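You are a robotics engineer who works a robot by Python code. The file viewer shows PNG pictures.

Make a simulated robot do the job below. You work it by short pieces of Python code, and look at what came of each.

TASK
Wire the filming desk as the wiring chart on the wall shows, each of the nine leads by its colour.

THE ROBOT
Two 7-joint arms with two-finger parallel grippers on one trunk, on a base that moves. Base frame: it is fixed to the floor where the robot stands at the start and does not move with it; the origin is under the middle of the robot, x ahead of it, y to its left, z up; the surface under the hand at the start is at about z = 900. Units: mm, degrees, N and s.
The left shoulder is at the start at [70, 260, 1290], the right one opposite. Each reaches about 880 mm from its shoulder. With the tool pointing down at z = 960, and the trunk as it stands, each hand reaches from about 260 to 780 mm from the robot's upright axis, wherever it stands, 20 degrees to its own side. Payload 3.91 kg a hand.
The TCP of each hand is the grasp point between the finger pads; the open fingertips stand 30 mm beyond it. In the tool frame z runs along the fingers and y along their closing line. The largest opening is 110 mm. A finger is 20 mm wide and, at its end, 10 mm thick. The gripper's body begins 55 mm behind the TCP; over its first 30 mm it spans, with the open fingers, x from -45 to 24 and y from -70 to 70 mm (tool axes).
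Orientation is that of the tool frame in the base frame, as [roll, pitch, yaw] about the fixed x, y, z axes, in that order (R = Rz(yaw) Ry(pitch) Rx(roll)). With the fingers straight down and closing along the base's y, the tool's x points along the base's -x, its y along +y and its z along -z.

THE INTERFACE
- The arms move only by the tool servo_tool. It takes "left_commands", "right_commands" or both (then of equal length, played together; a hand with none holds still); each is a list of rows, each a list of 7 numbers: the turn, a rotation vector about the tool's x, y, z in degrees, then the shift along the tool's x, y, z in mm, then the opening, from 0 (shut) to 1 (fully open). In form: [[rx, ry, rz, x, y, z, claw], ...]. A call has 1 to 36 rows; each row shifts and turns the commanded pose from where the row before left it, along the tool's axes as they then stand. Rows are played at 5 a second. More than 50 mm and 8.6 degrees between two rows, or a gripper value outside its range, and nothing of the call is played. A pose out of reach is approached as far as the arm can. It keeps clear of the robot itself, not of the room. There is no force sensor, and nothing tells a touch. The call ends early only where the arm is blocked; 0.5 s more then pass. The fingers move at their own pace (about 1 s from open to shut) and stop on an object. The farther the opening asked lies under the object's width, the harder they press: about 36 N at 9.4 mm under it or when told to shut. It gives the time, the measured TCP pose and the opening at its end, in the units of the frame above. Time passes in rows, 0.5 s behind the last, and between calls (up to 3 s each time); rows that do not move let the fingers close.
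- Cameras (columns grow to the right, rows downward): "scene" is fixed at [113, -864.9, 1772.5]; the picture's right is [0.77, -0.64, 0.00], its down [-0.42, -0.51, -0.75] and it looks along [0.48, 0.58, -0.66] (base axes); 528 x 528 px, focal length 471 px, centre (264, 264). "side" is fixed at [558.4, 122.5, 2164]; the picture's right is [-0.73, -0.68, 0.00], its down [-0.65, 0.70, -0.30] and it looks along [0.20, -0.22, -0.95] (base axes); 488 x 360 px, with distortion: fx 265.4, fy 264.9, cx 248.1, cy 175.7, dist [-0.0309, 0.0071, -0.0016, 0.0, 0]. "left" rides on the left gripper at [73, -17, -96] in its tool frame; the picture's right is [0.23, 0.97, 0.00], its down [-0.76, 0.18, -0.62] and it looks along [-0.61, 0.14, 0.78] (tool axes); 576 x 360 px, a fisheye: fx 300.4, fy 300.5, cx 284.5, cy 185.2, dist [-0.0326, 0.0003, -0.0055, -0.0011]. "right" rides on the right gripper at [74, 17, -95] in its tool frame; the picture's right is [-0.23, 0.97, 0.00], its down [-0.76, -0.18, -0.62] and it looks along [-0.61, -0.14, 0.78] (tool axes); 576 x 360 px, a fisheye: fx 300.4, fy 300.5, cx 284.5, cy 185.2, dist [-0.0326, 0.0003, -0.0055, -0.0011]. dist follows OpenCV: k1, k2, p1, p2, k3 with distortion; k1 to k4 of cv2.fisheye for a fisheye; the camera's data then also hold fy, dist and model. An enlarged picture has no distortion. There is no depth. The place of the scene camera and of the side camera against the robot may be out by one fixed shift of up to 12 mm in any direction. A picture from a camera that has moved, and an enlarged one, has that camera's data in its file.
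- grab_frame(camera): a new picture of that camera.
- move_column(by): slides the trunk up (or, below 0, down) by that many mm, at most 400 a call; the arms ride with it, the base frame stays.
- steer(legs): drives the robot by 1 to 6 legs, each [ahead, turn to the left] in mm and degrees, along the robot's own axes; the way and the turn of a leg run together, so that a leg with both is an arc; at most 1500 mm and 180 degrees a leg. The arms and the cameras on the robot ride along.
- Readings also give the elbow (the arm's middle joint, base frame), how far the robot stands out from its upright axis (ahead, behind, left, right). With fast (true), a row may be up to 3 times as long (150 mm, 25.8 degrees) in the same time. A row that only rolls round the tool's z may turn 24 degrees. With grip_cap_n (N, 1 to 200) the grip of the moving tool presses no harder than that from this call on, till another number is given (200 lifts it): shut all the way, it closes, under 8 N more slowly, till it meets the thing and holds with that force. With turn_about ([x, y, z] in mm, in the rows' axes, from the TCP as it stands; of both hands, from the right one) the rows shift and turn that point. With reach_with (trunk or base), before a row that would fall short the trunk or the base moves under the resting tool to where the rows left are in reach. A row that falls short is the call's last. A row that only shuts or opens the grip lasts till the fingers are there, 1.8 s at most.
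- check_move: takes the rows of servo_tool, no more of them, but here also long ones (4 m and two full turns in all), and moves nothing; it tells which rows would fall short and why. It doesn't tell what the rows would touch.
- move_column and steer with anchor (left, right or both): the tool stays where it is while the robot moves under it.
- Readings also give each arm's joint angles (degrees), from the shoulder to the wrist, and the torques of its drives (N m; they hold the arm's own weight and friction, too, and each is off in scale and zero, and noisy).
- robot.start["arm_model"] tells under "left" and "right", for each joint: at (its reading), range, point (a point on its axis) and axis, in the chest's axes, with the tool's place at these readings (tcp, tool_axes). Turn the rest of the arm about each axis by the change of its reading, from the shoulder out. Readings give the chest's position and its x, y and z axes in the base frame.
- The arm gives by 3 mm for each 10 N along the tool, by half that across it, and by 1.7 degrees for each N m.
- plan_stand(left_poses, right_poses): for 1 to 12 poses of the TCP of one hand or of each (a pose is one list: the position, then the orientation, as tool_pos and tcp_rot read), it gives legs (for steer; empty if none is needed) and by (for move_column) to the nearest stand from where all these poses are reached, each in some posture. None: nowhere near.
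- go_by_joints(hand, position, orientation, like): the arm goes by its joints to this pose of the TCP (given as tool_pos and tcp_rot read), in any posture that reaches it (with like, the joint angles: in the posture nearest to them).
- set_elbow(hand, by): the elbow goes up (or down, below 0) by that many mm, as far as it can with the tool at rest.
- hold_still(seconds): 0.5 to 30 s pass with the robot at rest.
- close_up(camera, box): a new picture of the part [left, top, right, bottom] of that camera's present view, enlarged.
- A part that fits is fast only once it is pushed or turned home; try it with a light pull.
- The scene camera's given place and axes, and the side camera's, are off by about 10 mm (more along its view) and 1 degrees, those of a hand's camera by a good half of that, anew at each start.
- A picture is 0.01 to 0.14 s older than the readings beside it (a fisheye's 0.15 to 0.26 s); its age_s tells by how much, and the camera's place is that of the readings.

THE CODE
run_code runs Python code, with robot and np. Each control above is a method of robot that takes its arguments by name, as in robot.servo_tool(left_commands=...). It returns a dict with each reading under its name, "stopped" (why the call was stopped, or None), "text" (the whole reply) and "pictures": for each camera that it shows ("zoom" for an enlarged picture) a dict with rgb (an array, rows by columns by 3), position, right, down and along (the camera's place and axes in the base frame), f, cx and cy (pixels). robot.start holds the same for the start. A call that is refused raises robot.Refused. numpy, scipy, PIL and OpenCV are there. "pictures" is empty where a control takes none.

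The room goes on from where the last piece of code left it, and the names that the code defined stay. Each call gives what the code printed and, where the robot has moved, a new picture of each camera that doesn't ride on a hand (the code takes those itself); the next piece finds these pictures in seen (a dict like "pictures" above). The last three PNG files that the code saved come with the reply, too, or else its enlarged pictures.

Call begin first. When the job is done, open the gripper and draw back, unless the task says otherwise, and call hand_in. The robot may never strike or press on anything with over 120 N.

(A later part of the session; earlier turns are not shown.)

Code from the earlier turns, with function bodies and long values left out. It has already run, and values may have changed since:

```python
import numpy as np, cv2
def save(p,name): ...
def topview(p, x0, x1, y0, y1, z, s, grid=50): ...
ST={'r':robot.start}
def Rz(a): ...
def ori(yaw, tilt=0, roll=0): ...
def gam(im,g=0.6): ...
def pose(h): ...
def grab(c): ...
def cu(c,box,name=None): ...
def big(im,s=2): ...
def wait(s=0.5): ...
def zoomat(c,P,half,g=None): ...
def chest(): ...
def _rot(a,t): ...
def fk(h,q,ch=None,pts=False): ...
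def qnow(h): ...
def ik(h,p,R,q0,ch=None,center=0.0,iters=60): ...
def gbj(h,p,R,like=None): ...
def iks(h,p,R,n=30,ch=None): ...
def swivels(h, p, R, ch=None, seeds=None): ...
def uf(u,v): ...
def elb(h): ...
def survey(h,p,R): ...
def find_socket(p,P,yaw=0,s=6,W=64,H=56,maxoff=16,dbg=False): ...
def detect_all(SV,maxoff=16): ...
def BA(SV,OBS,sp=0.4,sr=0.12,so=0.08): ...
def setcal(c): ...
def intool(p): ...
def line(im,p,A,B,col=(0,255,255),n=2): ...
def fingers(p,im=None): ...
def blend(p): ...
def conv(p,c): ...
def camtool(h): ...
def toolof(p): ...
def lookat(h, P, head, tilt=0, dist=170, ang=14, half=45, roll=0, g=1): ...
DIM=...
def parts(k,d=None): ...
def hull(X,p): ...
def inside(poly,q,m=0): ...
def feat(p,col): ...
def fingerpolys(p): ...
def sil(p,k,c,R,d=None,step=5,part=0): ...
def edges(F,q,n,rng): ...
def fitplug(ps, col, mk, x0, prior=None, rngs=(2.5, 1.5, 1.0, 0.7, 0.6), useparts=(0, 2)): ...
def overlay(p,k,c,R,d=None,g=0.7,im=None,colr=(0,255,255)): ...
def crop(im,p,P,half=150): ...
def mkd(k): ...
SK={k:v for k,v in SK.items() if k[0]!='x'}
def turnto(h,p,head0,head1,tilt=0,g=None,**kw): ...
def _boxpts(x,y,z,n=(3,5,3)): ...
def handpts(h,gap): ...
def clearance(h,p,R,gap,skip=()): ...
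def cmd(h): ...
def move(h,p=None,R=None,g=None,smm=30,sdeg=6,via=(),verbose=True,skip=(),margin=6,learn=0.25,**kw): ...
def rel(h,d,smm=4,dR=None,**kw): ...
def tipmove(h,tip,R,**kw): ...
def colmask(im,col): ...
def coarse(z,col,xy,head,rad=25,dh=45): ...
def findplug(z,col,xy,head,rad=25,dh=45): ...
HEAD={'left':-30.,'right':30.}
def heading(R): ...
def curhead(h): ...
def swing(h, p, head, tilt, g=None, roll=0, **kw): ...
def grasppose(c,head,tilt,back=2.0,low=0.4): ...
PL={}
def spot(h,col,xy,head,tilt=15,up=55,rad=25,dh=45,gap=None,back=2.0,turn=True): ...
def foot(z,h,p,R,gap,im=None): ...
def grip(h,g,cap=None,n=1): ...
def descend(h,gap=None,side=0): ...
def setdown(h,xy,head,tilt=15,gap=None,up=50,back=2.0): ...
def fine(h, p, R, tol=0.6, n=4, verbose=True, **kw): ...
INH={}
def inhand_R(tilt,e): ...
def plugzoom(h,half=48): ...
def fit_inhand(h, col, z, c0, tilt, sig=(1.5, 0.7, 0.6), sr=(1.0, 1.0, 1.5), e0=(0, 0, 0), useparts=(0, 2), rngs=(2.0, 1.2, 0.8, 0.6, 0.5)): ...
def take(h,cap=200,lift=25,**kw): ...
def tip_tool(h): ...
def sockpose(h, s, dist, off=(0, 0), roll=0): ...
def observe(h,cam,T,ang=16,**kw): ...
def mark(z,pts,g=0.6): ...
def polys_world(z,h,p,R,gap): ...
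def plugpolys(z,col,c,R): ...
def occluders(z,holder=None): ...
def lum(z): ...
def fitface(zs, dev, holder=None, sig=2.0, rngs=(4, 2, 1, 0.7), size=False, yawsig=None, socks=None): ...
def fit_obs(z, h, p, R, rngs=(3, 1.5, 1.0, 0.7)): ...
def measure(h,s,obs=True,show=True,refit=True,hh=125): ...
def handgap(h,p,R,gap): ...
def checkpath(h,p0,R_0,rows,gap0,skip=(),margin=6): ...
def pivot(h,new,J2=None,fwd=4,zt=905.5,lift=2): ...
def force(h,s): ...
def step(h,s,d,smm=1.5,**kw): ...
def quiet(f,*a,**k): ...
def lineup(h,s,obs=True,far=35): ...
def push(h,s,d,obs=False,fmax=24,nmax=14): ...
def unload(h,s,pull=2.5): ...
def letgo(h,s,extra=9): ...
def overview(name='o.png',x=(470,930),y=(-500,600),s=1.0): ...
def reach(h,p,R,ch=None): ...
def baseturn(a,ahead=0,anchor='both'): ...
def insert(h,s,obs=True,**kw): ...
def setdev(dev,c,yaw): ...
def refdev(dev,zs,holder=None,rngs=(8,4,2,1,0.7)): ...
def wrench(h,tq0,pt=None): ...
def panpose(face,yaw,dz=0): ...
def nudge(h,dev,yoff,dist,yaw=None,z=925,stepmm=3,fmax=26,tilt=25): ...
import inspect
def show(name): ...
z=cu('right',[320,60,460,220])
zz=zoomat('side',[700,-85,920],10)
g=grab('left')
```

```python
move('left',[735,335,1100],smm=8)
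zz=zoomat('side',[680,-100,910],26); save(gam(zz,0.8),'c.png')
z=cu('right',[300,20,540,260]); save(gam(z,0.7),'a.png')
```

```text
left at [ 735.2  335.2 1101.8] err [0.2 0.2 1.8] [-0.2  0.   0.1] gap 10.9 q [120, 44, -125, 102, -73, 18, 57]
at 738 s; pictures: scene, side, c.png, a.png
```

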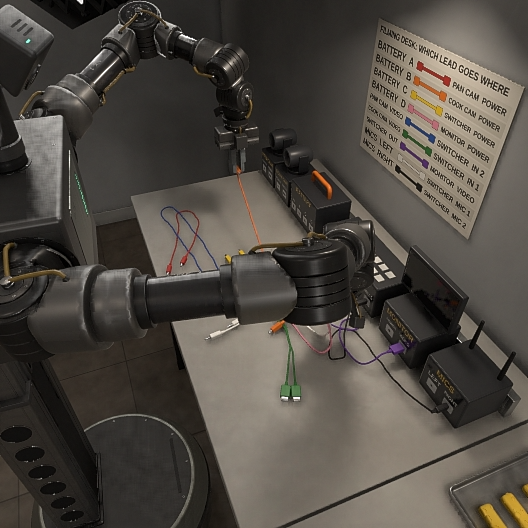

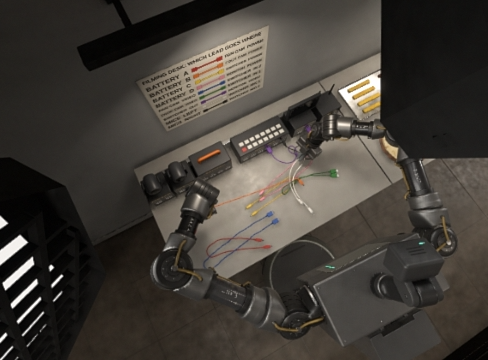

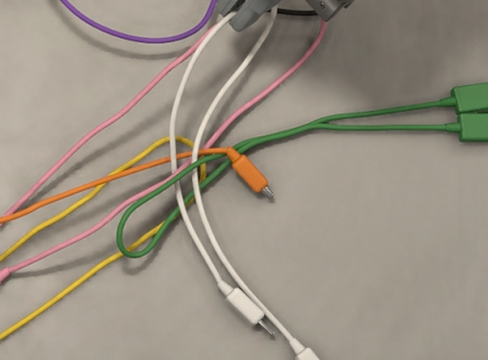

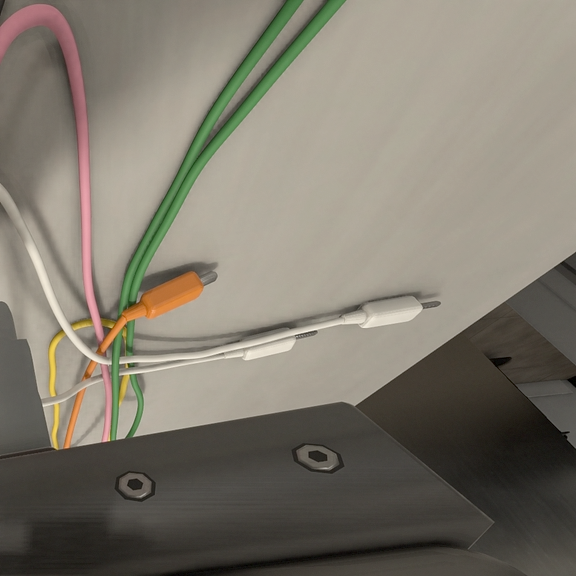

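```python
move('left',[745,300,1040],smm=12)
p,R=cmd('right'); print(p,R[:,2])
tipmove('right',[765,-160,906],R,smm=8)
grip('right',0.25,cap=200)
rel('right',[0,0,70],smm=12)
z=overview()
g=grab('right'); save(gam(g,0.7),'b.png')
```

```text
left at [ 744.5  301.8 1041.6] err [-0.5  1.8  1.6] [0.3 0.  0.1] gap 10.9 q [112, 40, -124, 100, -68, 13, 62]
[ 771.17 -156.7   982.3 ] [-0.06  0.34 -0.94]
right at [ 765.4 -169.1  936.3] err [-1.3  1.   2.1] [-0.1  0.2  0.2] gap 3.5 q [94, 19, -122, 78, -45, 22, 51]
right gap 27.6 [ 765.53 -169.14  936.1 ]
right at [ 764.9 -169.9 1003.9] err [-1.4 -0.  -0.8] [-0.1  0.1  0. ] gap 27.6 q [101, 20, -120, 83, -49, 26, 54]
at 744 s; pictures: scene, side, o.png, b.png
```

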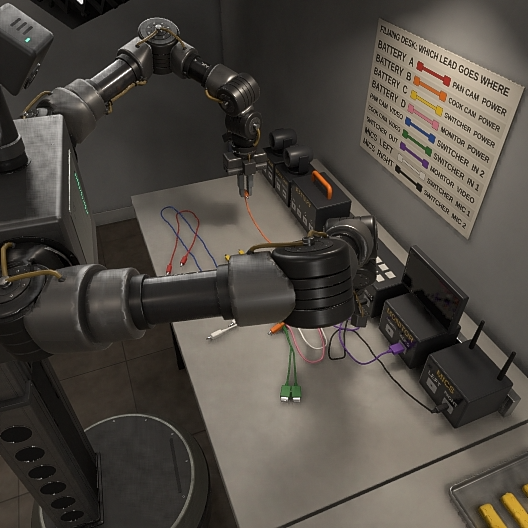

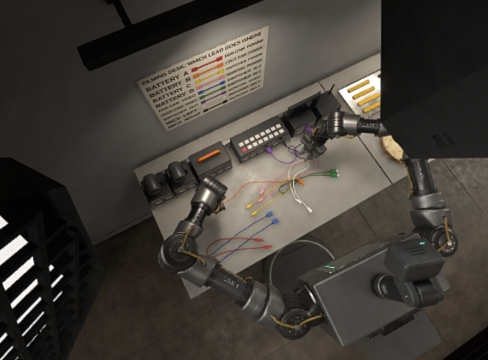

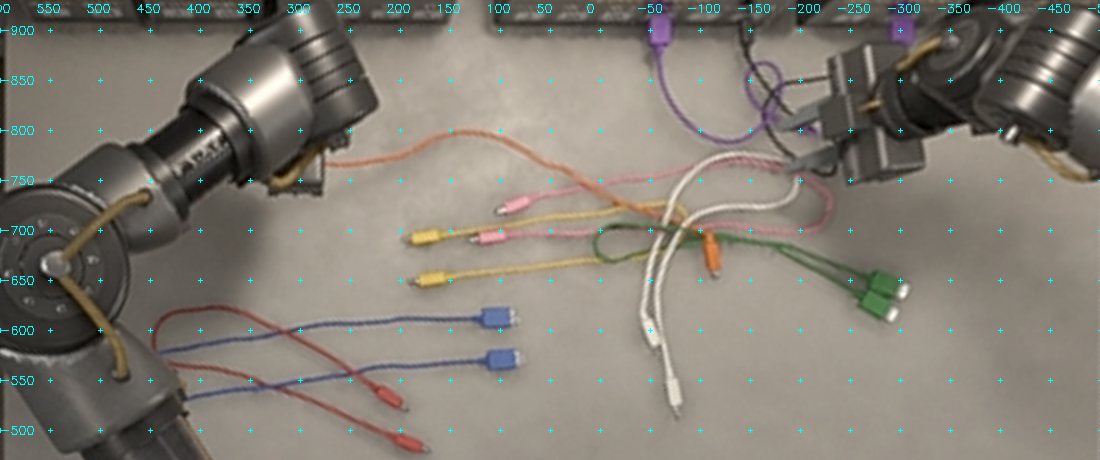

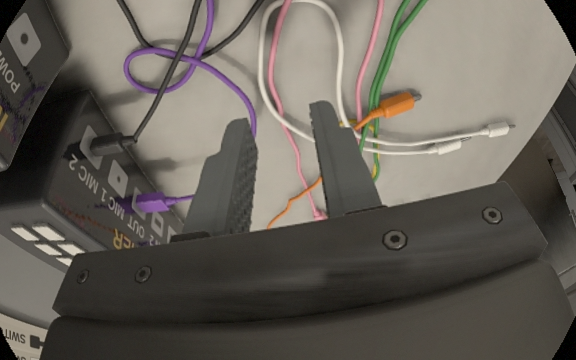

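```python
move('left',[760,250,1000],smm=15)
im=spot('right','orange',(673,-113),185,tilt=0); save(im,'a.png'); print(PL['right'], DIM)
```

```text
left at [ 760.8  250.9 1001.6] err [0.8 0.9 1.6] [0.1 0.  0.1] gap 10.9 q [106, 32, -124, 95, -64, 11, 66]
right at [ 660.7 -113.4  985.6] err [0.7 0.7 0.2] [-0.3  0.1  0.2] gap 49.4 q [108, 5, -127, 105, -52, 9, -2]
orange coarse [   1.19  667.5  -110.5   192.  ] fit [ 668.46 -110.57  194.56] 0.131 1.0
{'col': 'orange', 'c': array([ 668.46, -110.57,  905.4 ]), 'a': np.float64(194.5550037406926), 'tilt': 0, 'gap': 23.8, 'back': 2.0} {'P': {'a': 13.5, 'b': 5.9, 'c': 5.4, 'rho': 2.0, 'Lp': 9.5, 'pb': 2.75, 'pc': 2.75, 'ch': 1.3, 'r1': 3.8, 'r2': 2.7, 'Lr': 10}, 'A': {'a': 13.4, 'b': 5.9, 'c': 5.4, 'rho': 2.0, 'Lp': 14, 'pb': 1.75, 'pc': 1.75, 'ch': 0.8, 'r1': 3.8, 'r2': 2.7, 'Lr': 10}, 'V': {'a': 13.9, 'b': 9.85, 'c': 5.0, 'rho': 1.6, 'Lp': 9, 'pb': 6.9, 'pc': 2.25, 'ch': 1.3, 'r1': 3.8, 'r2': 2.7, 'Lr': 10}}
at 749 s; pictures: scene, side, a.png
```

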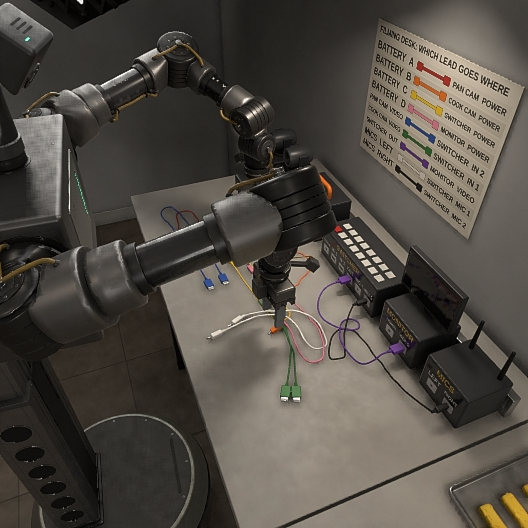

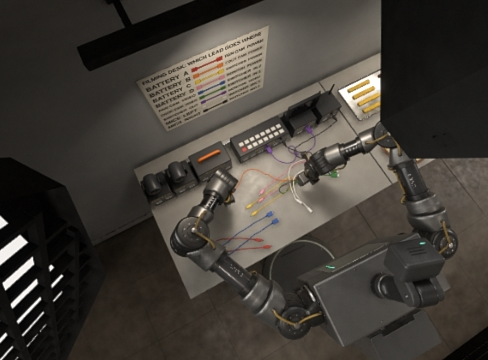

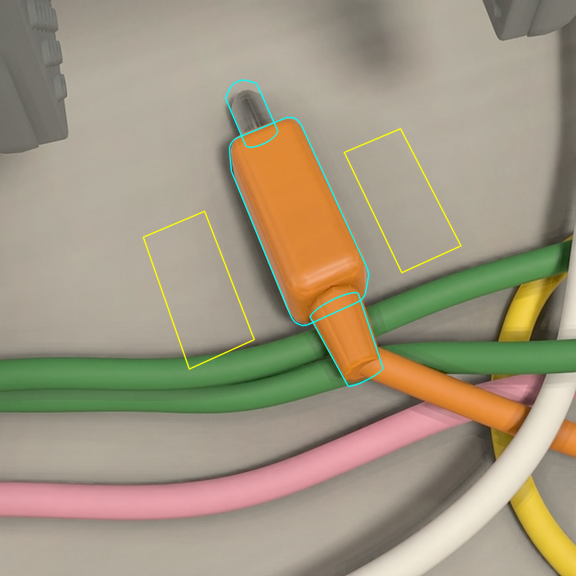

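```python
move('left',[765,225,985],smm=15)
xy=pivot('right',272,J2=(712,-210),lift=18); print(xy)
rel('right',[0,-40,50],smm=15)
z=overview()
g=grab('right'); save(gam(g,0.7),'b.png')
```

```text
left at [766.  226.5 985.3] err [1.  1.5 0.3] [0.1 0.  0.1] gap 10.9 q [103, 29, -123, 93, -63, 10, 67]
right gap 20.6 [ 661.68 -113.72  984.8 ]
right at [ 665.  -110.9  936.7] err [0.4 0.6 1.2] [-0.2 -0.1  0. ] gap 20.6 q [101, 4, -129, 101, -51, 5, -14]
right gap 11.1 [ 664.58 -111.38  936.2 ]
right at [ 712.1 -239.3  937.6] err [-0.8 -1.8  1.8] [ 0.1  0.2 -0.1] gap 11.1 q [100, 20, -128, 95, -55, 7, -112]
right gap 21.1 [ 713.36 -238.57  935.  ]
[ 712.82 -233.49]
right at [ 713.8 -278.3 1015.5] err [ 0.9 -0.6 -0.8] [ 0.1  0.1 -0. ] gap 21.1 q [110, 27, -127, 100, -60, 13, -115]
at 765 s; pictures: scene, side, o.png, b.png
```

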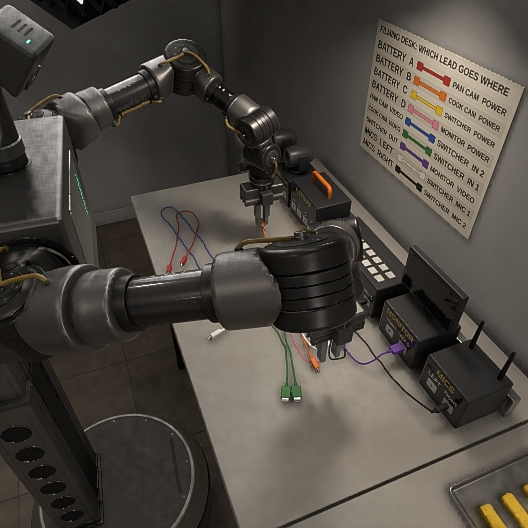

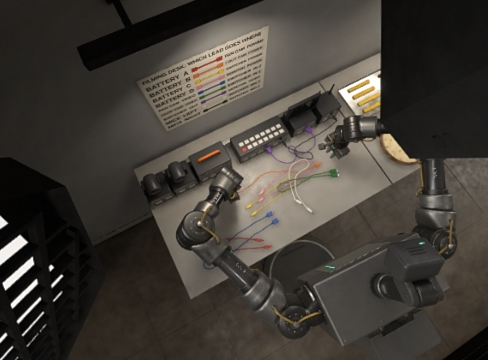

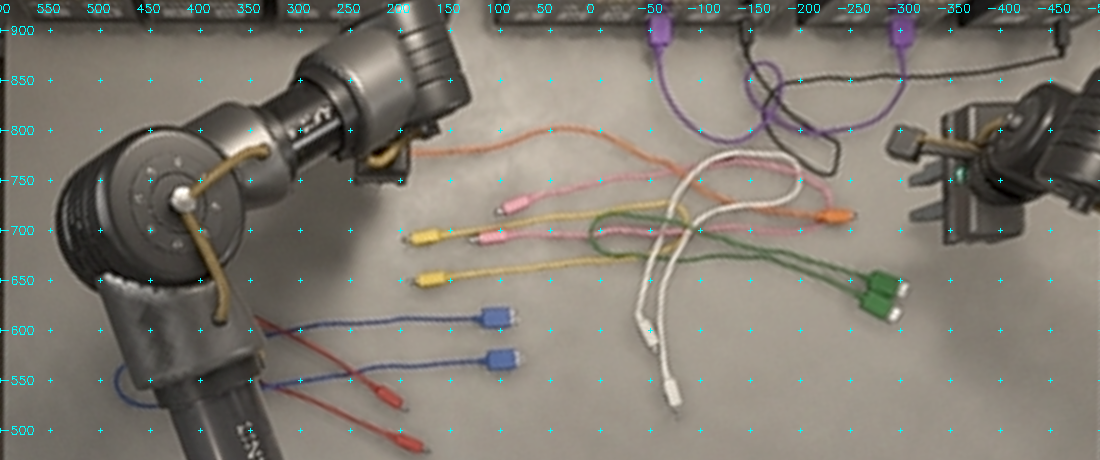

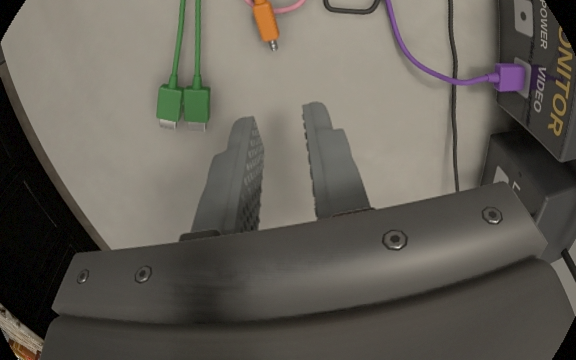

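```python
swing('right',[650,-270,1010],255,10,g=0.3)
wait()
g=grab('right'); save(gam(g,0.7),'b.png')
z=zoomat('right',[660,-200,903],130); save(gam(topview(z,590,750,-320,-60,903,4,20),0.7),'a.png')
zz=zoomat('side',[670,-130,905],30); save(gam(zz,0.8),'c.png')
```

```text
right at [ 649.7 -269.  1011.9] err [-0.3  1.   1.9] [-0.2  0.1  0.2] gap 33.3 q [109, 23, -125, 112, -69, 8, -85]
at 766 s; pictures: scene, side, b.png, a.png, c.png
```

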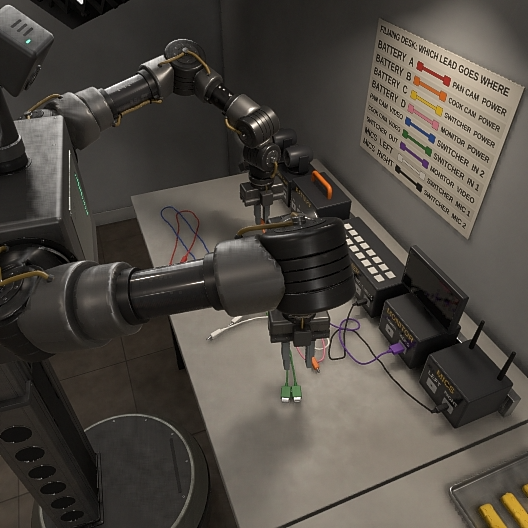

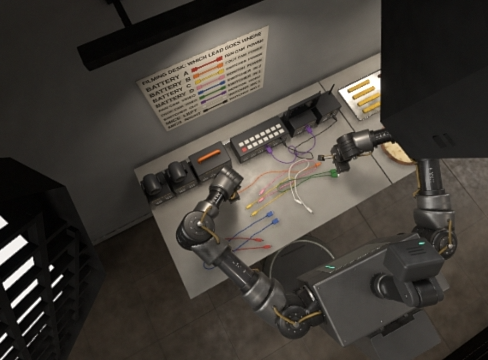

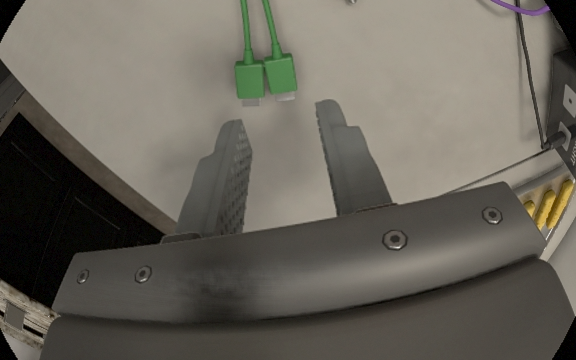

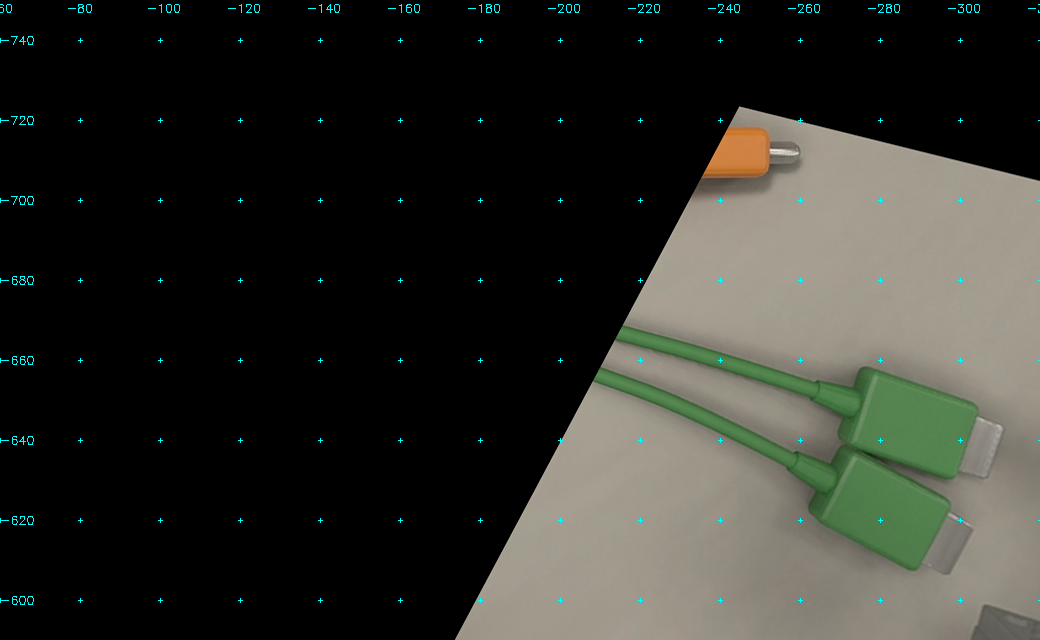

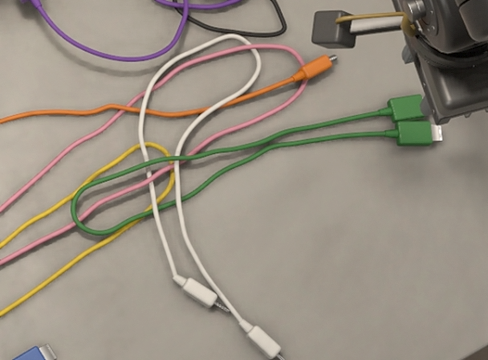

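```python
h='right'
grip(h,0.03,cap=200)
R=ori(245,0)
swing(h,[619,-281,955],245,0,smm=15)
t0=np.array(ST['r'][h+'_joint torques'])
tipmove(h,[619,-281,912],R,smm=5)
tipmove(h,[619,-281,908],R,smm=2,learn=0)
print(pose(h)[0][2]-30)
tipmove(h,[587,-270,908],R,smm=5,learn=0)
rel(h,[0,0,60],smm=10)
wait()
z=zoomat('right',[620,-275,903],130); save(gam(topview(z,550,690,-330,-210,903,4,20),0.7),'a.png')
```

```text
right gap 2.8 [ 649.11 -269.04 1010.5 ]
right at [ 618.5 -282.1  954.9] err [-0.5 -1.1 -0.1] [ 0.  -0.2 -0. ] gap 2.8 q [101, 34, -124, 118, -61, -5, -78]
right at [ 619.4 -280.5  940.9] err [ 0.4  0.5 -1.1] [-0.1 -0.2 -0. ] gap 2.8 q [99, 33, -125, 117, -60, -6, -79]
right at [ 619.  -282.   939.8] err [-0.  -1.   1.8] [0.3 0.1 0. ] gap 2.4 q [99, 33, -125, 116, -60, -5, -80]
909.8
right at [ 588.5 -271.1  937.6] err [ 1.5 -1.1 -0.4] [0.3 0.1 0. ] gap 2.5 q [98, 33, -124, 123, -61, -9, -74]
right at [ 585.8 -271.2  999.1] err [-1.2 -1.2  1.1] [0.4 0.1 0. ] gap 2.6 q [107, 34, -122, 128, -63, -2, -70]
at 774 s; pictures: scene, side, a.png
```

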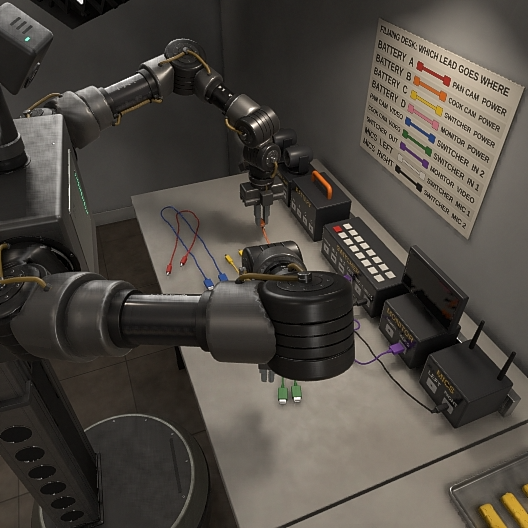

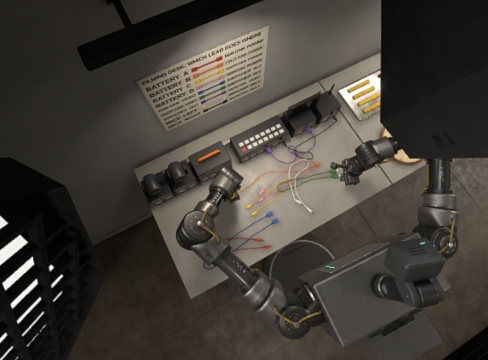

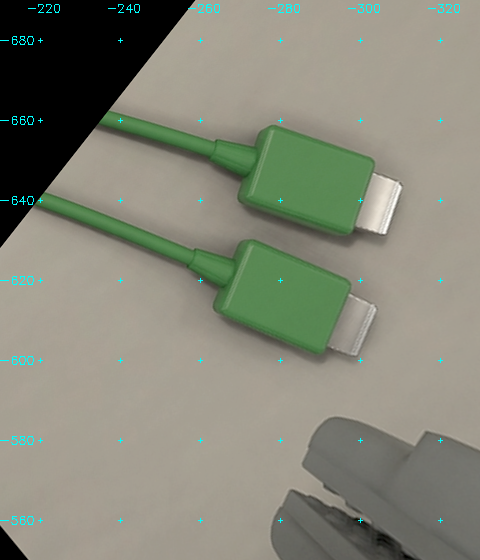

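```python
h='right'
R=ori(249,0)
grip(h,15/110,cap=200)
swing(h,[627.5,-255,955],249,0,smm=15)
tipmove(h,[627.5,-255,902.5],R,smm=5)
grip(h,0,cap=8,n=2)
tipmove(h,[585,-245,903],ori(240,0),smm=6); HEAD[h]=240
grip(h,18/110,cap=200)
rel(h,[0,0,50],smm=10)
im=spot(h,'green',(644,-287),252); save(im,'a.png')
z=overview()
```

```text
right gap 14.7 [ 585.61 -270.88  999.1 ]
right at [ 628.7 -255.3  953.7] err [ 1.2 -0.3 -1.3] [ 0.   0.3 -0. ] gap 14.7 q [100, 29, -123, 116, -61, -3, -80]
right at [ 628.8 -254.2  932.6] err [1.3 0.8 0.1] [0.1 0.2 0. ] gap 14.7 q [97, 29, -123, 114, -60, -5, -81]
right gap 5.8 [ 628.95 -254.17  932.3 ]
right at [ 584.8 -244.8  933.2] err [-0.2  0.2  0.2] [0.1 0.  0.1] gap 5.8 q [97, 29, -124, 123, -61, -11, -65]
right gap 17.7 [ 585.05 -244.92  933.1 ]
right at [ 584.7 -245.2  983.1] err [-0.2 -0.3  0.1] [ 0.2  0.1 -0. ] gap 17.7 q [103, 30, -121, 127, -64, -5, -61]
right at [ 642.7 -292.6  988.7] err [ 0.4 -0.6  1.7] [-0.4 -0.1 -0.1] gap 50.0 q [106, 22, -127, 110, -72, 6, -83]
green coarse [   1.19  645.   -284.5   251.  ] fit [ 645.14 -284.63  252.71] 0.11 0.96
at 784 s; pictures: scene, side, a.png, o.png
```

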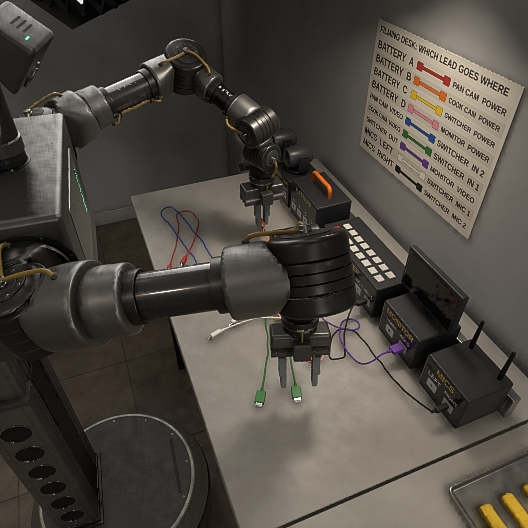

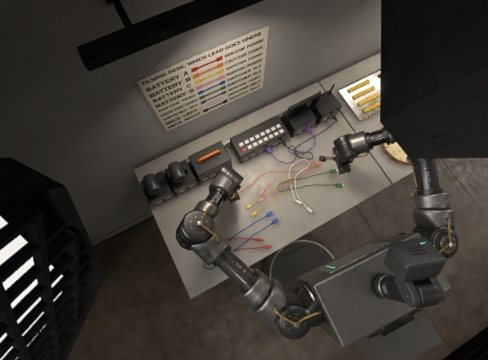

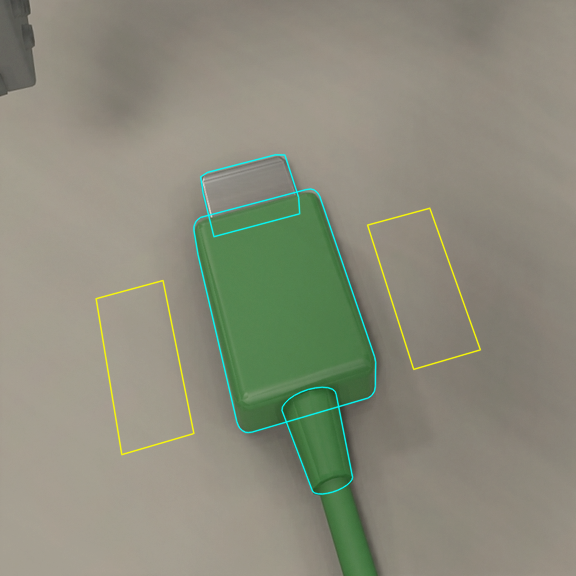

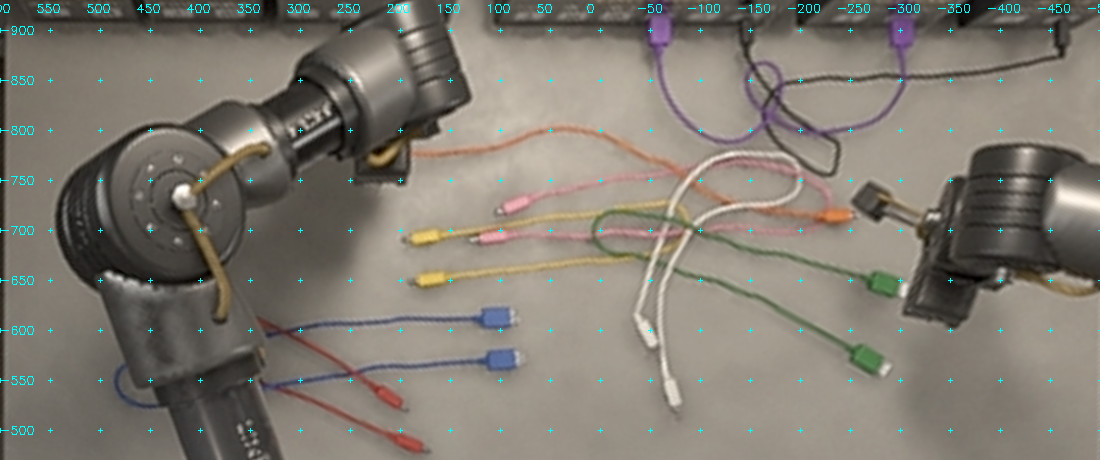

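```python
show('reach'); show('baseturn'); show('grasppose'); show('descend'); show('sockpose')
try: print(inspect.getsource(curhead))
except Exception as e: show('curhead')
swing('right',[640,-420,1080],200,10)
print(HEAD, heading(cmd('left')[1]), curhead('left'))
```

```text
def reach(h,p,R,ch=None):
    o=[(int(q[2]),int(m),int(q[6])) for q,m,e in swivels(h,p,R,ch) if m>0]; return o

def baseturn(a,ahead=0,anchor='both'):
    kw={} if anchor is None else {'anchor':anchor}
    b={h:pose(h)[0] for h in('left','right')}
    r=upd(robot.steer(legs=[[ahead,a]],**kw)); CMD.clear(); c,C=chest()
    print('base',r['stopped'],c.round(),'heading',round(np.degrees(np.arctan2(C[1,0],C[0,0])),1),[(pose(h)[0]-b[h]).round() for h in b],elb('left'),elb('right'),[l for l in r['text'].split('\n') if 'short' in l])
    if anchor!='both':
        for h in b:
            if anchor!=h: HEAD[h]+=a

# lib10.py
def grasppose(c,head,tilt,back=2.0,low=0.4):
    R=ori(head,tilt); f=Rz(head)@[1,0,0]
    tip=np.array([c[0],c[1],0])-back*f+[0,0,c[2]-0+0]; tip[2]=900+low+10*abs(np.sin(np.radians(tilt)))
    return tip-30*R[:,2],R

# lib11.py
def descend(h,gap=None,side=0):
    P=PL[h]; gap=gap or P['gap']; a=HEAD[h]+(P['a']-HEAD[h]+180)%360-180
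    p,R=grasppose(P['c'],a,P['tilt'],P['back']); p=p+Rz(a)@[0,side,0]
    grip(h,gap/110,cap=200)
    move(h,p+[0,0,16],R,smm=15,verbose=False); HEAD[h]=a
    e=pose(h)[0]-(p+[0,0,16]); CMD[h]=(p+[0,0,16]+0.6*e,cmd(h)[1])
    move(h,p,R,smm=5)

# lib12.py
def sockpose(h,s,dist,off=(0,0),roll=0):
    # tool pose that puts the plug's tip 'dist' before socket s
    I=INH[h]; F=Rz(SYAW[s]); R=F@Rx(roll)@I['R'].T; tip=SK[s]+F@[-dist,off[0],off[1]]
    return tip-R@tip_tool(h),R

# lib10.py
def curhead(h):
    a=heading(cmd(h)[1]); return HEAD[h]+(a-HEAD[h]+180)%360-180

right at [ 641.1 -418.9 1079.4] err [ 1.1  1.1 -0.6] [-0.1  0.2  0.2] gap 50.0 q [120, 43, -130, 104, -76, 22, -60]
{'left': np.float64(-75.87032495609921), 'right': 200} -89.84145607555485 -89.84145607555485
at 787 s; pictures: scene, side
```

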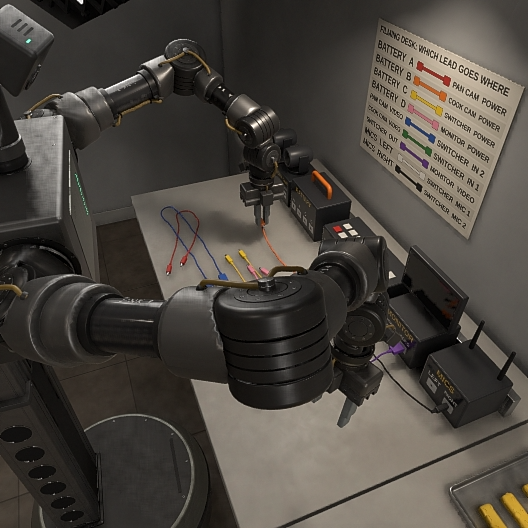

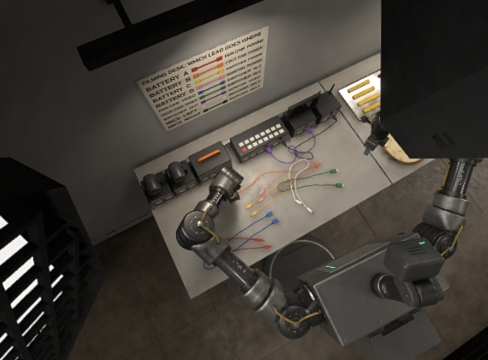

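```python
h='left'
swing(h,[780,225,1000],-262,0)
move(h,[790,215,936],ori(-262,0),smm=8)
grip(h,21/110,cap=200); rel(h,[0,0,90],smm=12)
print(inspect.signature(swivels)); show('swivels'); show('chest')
c,C=chest(); print(c,C)
z=overview()
```

```text
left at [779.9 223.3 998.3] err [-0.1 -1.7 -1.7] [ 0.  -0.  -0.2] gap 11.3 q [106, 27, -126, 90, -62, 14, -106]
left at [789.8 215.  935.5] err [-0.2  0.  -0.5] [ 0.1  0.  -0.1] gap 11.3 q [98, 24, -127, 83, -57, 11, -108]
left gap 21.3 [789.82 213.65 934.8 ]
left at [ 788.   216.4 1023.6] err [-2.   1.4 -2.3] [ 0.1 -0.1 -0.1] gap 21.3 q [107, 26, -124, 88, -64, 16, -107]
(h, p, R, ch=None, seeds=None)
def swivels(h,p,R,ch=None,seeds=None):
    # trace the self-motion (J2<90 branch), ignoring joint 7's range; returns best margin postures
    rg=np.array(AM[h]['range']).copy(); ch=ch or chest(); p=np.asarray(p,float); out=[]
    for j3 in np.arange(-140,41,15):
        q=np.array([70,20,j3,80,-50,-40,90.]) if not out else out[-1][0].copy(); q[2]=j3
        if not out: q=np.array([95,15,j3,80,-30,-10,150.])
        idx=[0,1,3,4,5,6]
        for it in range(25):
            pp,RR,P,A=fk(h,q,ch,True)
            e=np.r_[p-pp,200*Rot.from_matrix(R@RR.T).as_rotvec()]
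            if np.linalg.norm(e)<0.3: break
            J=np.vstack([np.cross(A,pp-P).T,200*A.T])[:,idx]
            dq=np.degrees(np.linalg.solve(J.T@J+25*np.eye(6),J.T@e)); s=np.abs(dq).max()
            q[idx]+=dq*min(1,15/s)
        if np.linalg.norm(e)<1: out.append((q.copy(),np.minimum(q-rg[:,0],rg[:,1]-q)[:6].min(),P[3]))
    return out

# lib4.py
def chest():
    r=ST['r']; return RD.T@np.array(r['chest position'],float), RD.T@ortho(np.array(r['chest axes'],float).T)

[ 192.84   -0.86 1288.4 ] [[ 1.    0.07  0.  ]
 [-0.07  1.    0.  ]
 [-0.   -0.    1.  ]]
at 797 s; pictures: scene, side, o.png
```

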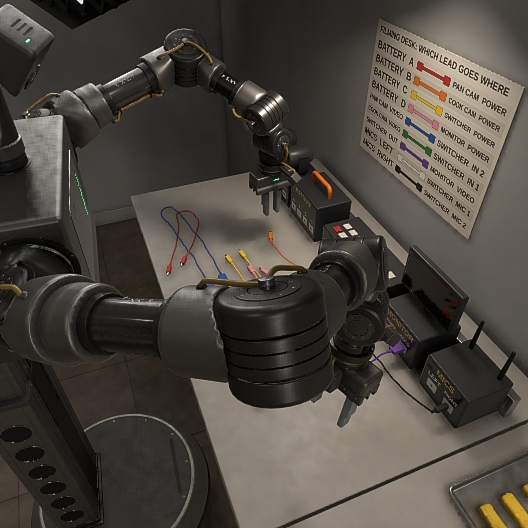

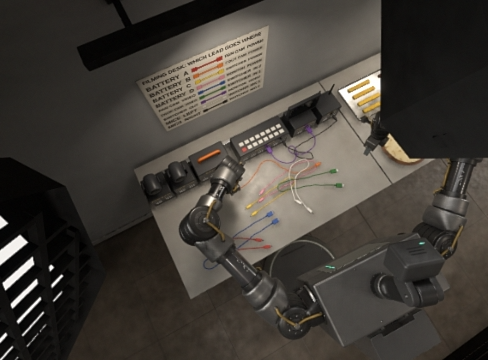

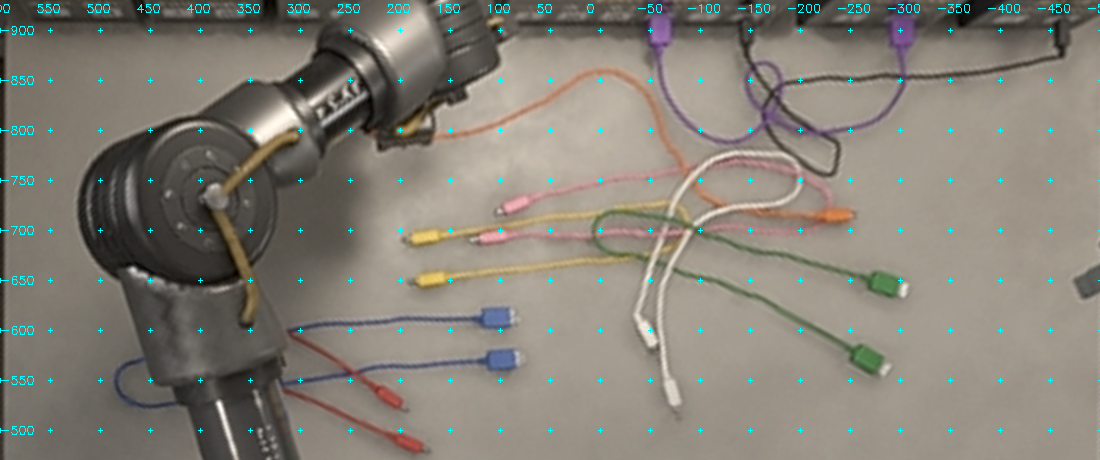

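```python
c,C=chest()
def chat(a,dz=0): return (c+[0,0,dz],Rz(a))
p,R=grasppose([645,-284.6,905],-107,15)
for a in(-10,-15,-20,-25): print(a,reach('left',p,R,chat(a)))
print('in1')
R=ori(0,15); p=SK['in1']-30*R[:,2]+[-15,0,0]
for a in(-10,-4,3): print(a,reach('left',p,R,chat(a)))
for a in(3,8,14): print('R',a,reach('right',p,R,chat(a)))
print(ST['r']['text'][-900:])
```

```text
-10 [(-95, 0, 62)]
-15 [(-140, 0, 105), (-125, 4, 92), (-110, 7, 80), (-95, 8, 69), (-80, 6, 61)]
-20 [(-140, 5, 107), (-125, 11, 95), (-110, 14, 85), (-95, 15, 76), (-80, 5, 68)]
-25 [(-140, 7, 109), (-125, 17, 98), (-110, 21, 89), (-95, 16, 81), (-80, 5, 74)]
in1
-10 [(-140, 7, 174), (-125, 22, 165), (-110, 17, 157), (-95, 8, 150), (-80, 1, 144)]
-4 [(-140, 7, 171), (-125, 22, 160), (-110, 17, 150), (-95, 9, 142), (-80, 4, 135), (-5, 1, 95)]
3 [(-140, 7, 164), (-125, 9, 151), (-110, 10, 139), (-95, 10, 129), (-80, 9, 120), (-65, 8, 113), (-50, 9, 106), (-35, 11, 97), (-20, 10, 84)]
R 3 [(-140, 6, 169), (-125, 7, 155), (-110, 8, 143), (-95, 8, 133), (-80, 8, 124), (-65, 9, 117), (-50, 10, 110), (-35, 10, 102), (-20, 9, 87)]
R 8 [(-140, 7, 175), (-125, 17, 163), (-110, 16, 153), (-95, 9, 144), (-80, 4, 137), (-65, 1, 130), (-50, 0, 123), (-35, 0, 116), (-20, 3, 107)]
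R 14 [(-140, 7, 179), (-125, 22, 169), (-110, 15, 161), (-95, 7, 153), (-80, 0, 147)]
time: 797.0
left_tool_pos: [815.9, -44.8, 1023.6]
left_tcp_rot: [-179.9, 0.1, -100.6]
left_finger_gap: 21.3
left_joint angles: [107.3, 25.9, -124.0, 88.2, -64.2, 16.2, -106.7]
left_joint torques: [22.7, -1.76, 7.61, -1.84, 0.0, 0.1, -0.21]
left_elbow: [715.3, 155.3, 1377.0]
right_tool_pos: [474.8, -600.6, 1079.3]
right_tcp_rot: [179.9, 10.2, 1.7]
right_finger_gap: 50.0
right_joint angles: [120.3, 42.6, -130.5, 104.4, -75.6, 21.8, -59.8]
right_joint torques: [19.82, -4.54, 4.97, -2.21, -0.49, -0.16, 0.1]
right_elbow: [298.9, -650.5, 1421.2]
left joints allow a turn about the tool's z of: [70.0, -280.0]
trunk travel left (down, up): [-800.0, 140.0]
robot x, y, heading: [182.6, -61.6, -22.5]
stands out: [641.0, 284.0, 485.0, 582.0]
chest position: [182.6, -62.0, 1288.4]
chest axes: [[0.9241, -0.3823, -0.0002], [0.3823, 0.9241, 0.0], [0.0002, 0.0, 1.0]]
at 797 s; pictures: none, as the robot has not moved
```

```python
swing('left',[720,120,1060],-91,15,g=0.45)
swing('right',[620,-420,1100],150,10)
baseturn(-16,anchor=None)
print(pose('left')[0],pose('right')[0],HEAD)
im=spot('left','green',(645,-284.6),-107); save(im,'a.png')
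```

```text
left at [ 721.9  118.6 1059.8] err [ 1.9 -1.4 -0.2] [-0.1  0.1  0.2] gap 49.4 q [99, 32, -100, 105, -69, 10, 78]
right at [ 620.9 -420.4 1099.9] err [ 0.9 -0.4 -0.1] [-0.1  0.   0.2] gap 50.0 q [122, 51, -125, 107, -77, 25, -13]
base None [ 191.   -1. 1290.] heading -19.7 [array([  13., -149.,    0.]), array([-128., -101.,   -0.])] [ 716.  272. 1343.] [ 292. -609. 1410.] []
[ 735.14  -30.41 1059.8 ] [ 492.45 -521.91 1099.5 ] {'left': -107, 'right': 134}
left at [ 641.9 -288.1  988.8] err [-1.6  1.5  1.8] [-0.1  0.   0.3] gap 49.4 q [91, -10, -103, 71, -63, 6, 85]
green coarse [   1.18  645.   -285.1  -108.  ] fit [ 645.13 -284.76 -106.54] 0.101 0.99
at 809 s; pictures: scene, side, a.png
```

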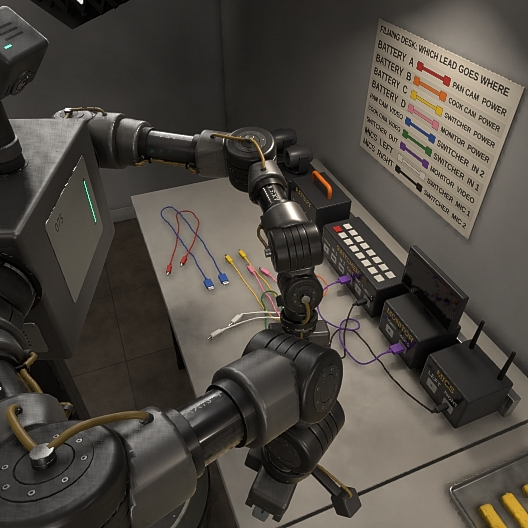

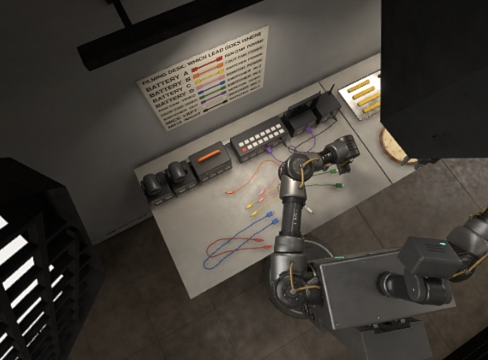

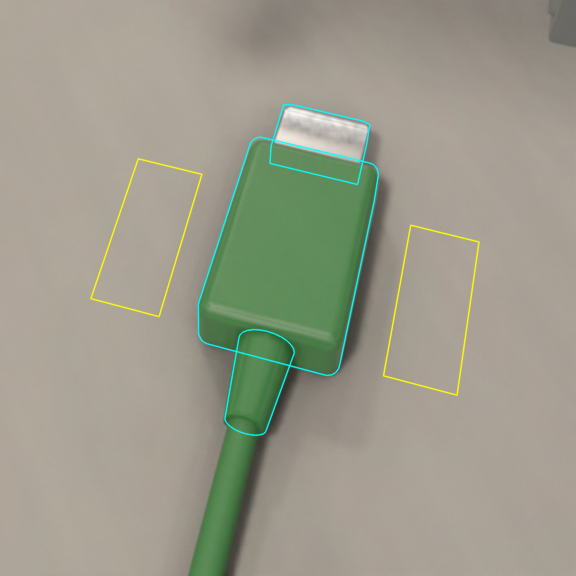

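```python
im=take('left'); save(im,'a.png'); print({k:v for k,v in INH['left'].items() if k!='z'})
```

```text
left gap 31.2 [ 643.72 -287.92  987.2 ]
left at [ 650.4 -274.8  931.8] err [ 2.5  0.6 -0.2] [ 0.   0.  -0.3] gap 31.2 q [85, -8, -106, 69, -59, 3, 81]
left gap 19.4 [ 649.91 -274.89  931.5 ]
left gap 18.8 [ 650.07 -275.04  931.5 ]
left in hand [ 1.41 -0.04  0.11 -0.16  0.33 -0.46] c [-5.52 -0.04 28.84] 0.063 0.99
left in hand [ 0.05 -0.    0.   -0.24  0.6  -0.77] c [-5.57 -0.04 28.85] 0.045 1.0
{'col': 'green', 'c': array([-5.57, -0.04, 28.85]), 'R': array([[-0.96, -0.  , -0.27],
       [-0.  ,  1.  ,  0.01],
       [ 0.27,  0.01, -0.96]]), 'e': array([-0.24,  0.6 , -0.77]), 'tilt': 15}
at 815 s; pictures: scene, side, a.png
```

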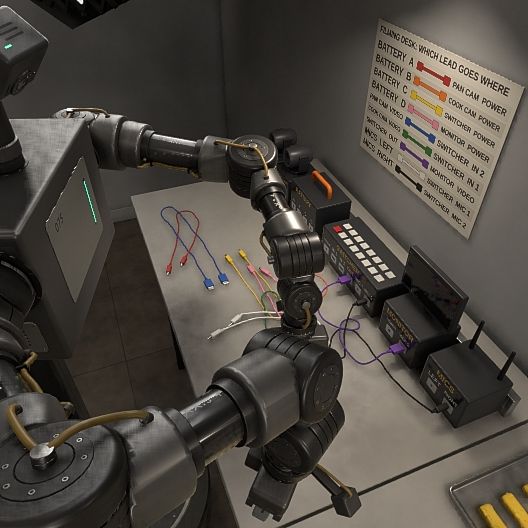

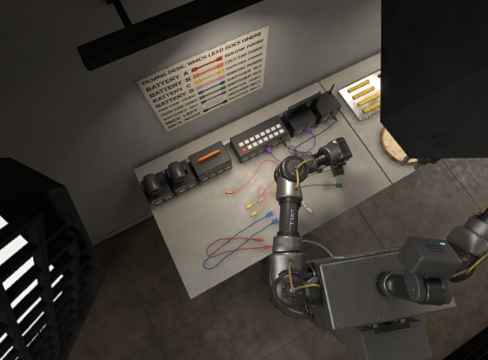

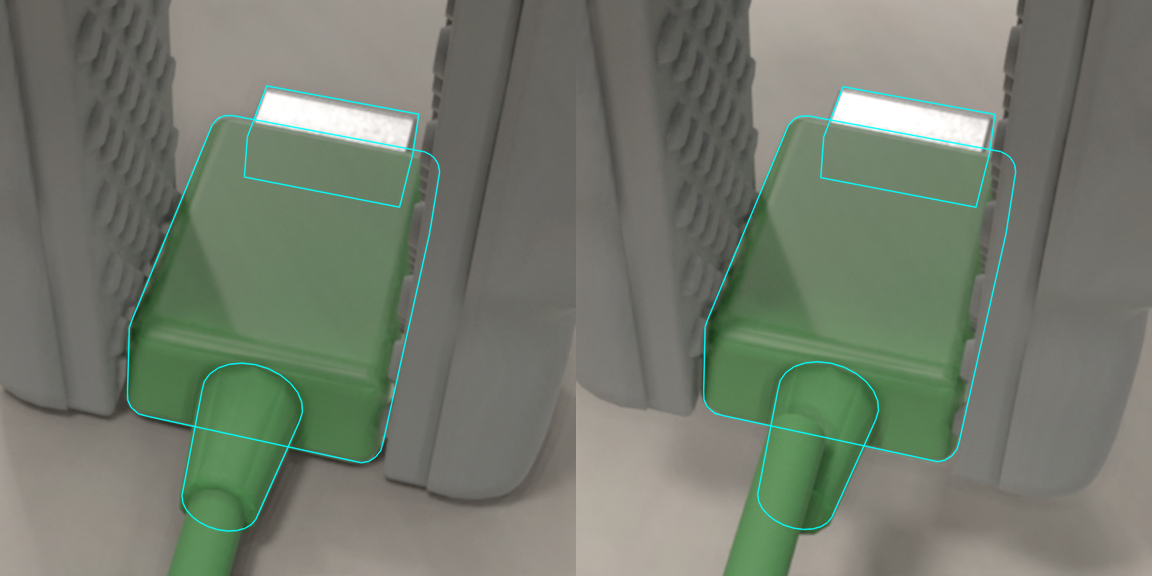

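```python
h='left'
swing(h,[680,-200,1080],-85,15,smm=20)
swing(h,[720,-70,1160],-45,15,smm=20)
baseturn(15,anchor='left')
swing(h,[760,80,1130],-5,15,smm=20)
print(pose('right')[0],HEAD)
z=overview()
```

```text
left at [ 681.6 -199.5 1079.9] err [ 1.6  0.5 -0.1] [ 0.1 -0.1 -0.1] gap 18.8 q [100, 6, -97, 92, -70, 4, 112]
left at [ 720.1  -68.3 1161.3] err [0.1 1.7 1.3] [ 0.   0.1 -0. ] gap 18.8 q [118, 21, -105, 111, -69, 9, 156]
base None [ 191.   -1. 1290.] heading -4.7 [array([ 0., -0., -0.]), array([125.,  96.,   1.])] [ 622.  212. 1450.] [ 446. -559. 1407.] []
left at [ 760.1   77.5 1128.8] err [ 0.1 -2.5 -1.2] [ 0.2 -0.2  0.1] gap 18.8 q [108, 18, -98, 101, -83, 1, 172]
[ 617.19 -424.82 1100.6 ] {'left': -5, 'right': 149}
at 825 s; pictures: scene, side, o.png
```

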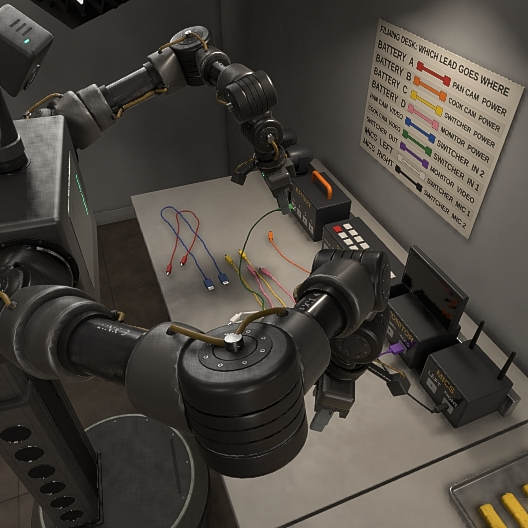

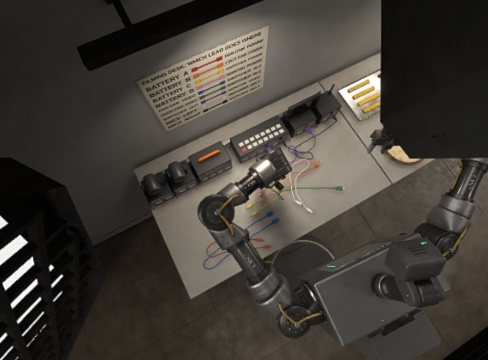

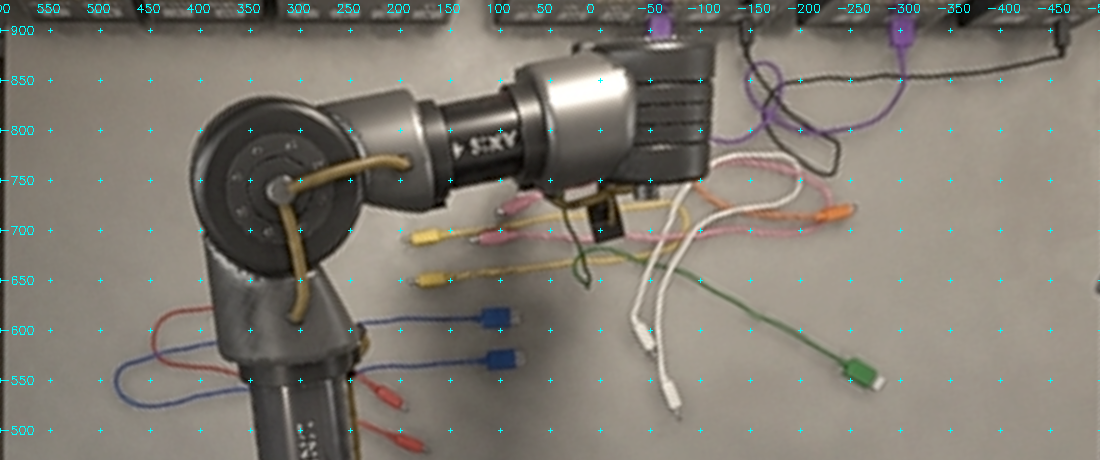

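```python
h='left'
swing(h,[800,50,1020],-10,15,smm=20)
observe('right',np.array([760,-280,1080.]),SK['in1'])
d=lineup(h,'in1'); print(d, qnow(h))
```

```text
left at [ 799.7   50.  1019.8] err [-0.3  0.  -0.2] [0.2 0.2 0.3] gap 18.8 q [100, 12, -110, 88, -68, -4, 161]
right gap 109.8 [ 615.01 -426.81 1099.9 ]
right at [ 831.7 -187.7 1060.2] err [1.6 1.8 1.5] [-0.3 -0.1 -0.4] gap 109.8 q [85, 36, -91, 87, -42, 7, 77]
  elbow [ 546. -492. 1268.] head 60 tilt 46
left in hand [-0.    0.03 -0.   -0.19  0.63 -0.78] c [-5.57 -0.01 28.85] 0.048 1.0
 own   [-7.06  1.19 -1.3 ] face [-0.13 -0.42  0.81] 95 0.07 1.0
 watch [-7.32  1.43 -1.02] face [ 0.71 -1.18 -0.16] 183 0.06 plug [-0.33 -0.31 -0.45] 142 0.1
 tip - hole [-7.44  1.16 -0.97]   plug angles [ 0.04 -0.38  0.2 ]
  lined [-4.31 -1.31  1.4 ]
  lined [-2.61 -0.46  0.05]
  lined [-1.99  0.53  0.75]
  lined [-2.07  0.41  0.75]
[-2.07  0.41  0.75] [  91.3    3.2 -112.7   63.1  -64.8   -3.9  157.1]
at 839 s; pictures: scene, side, m.png
```

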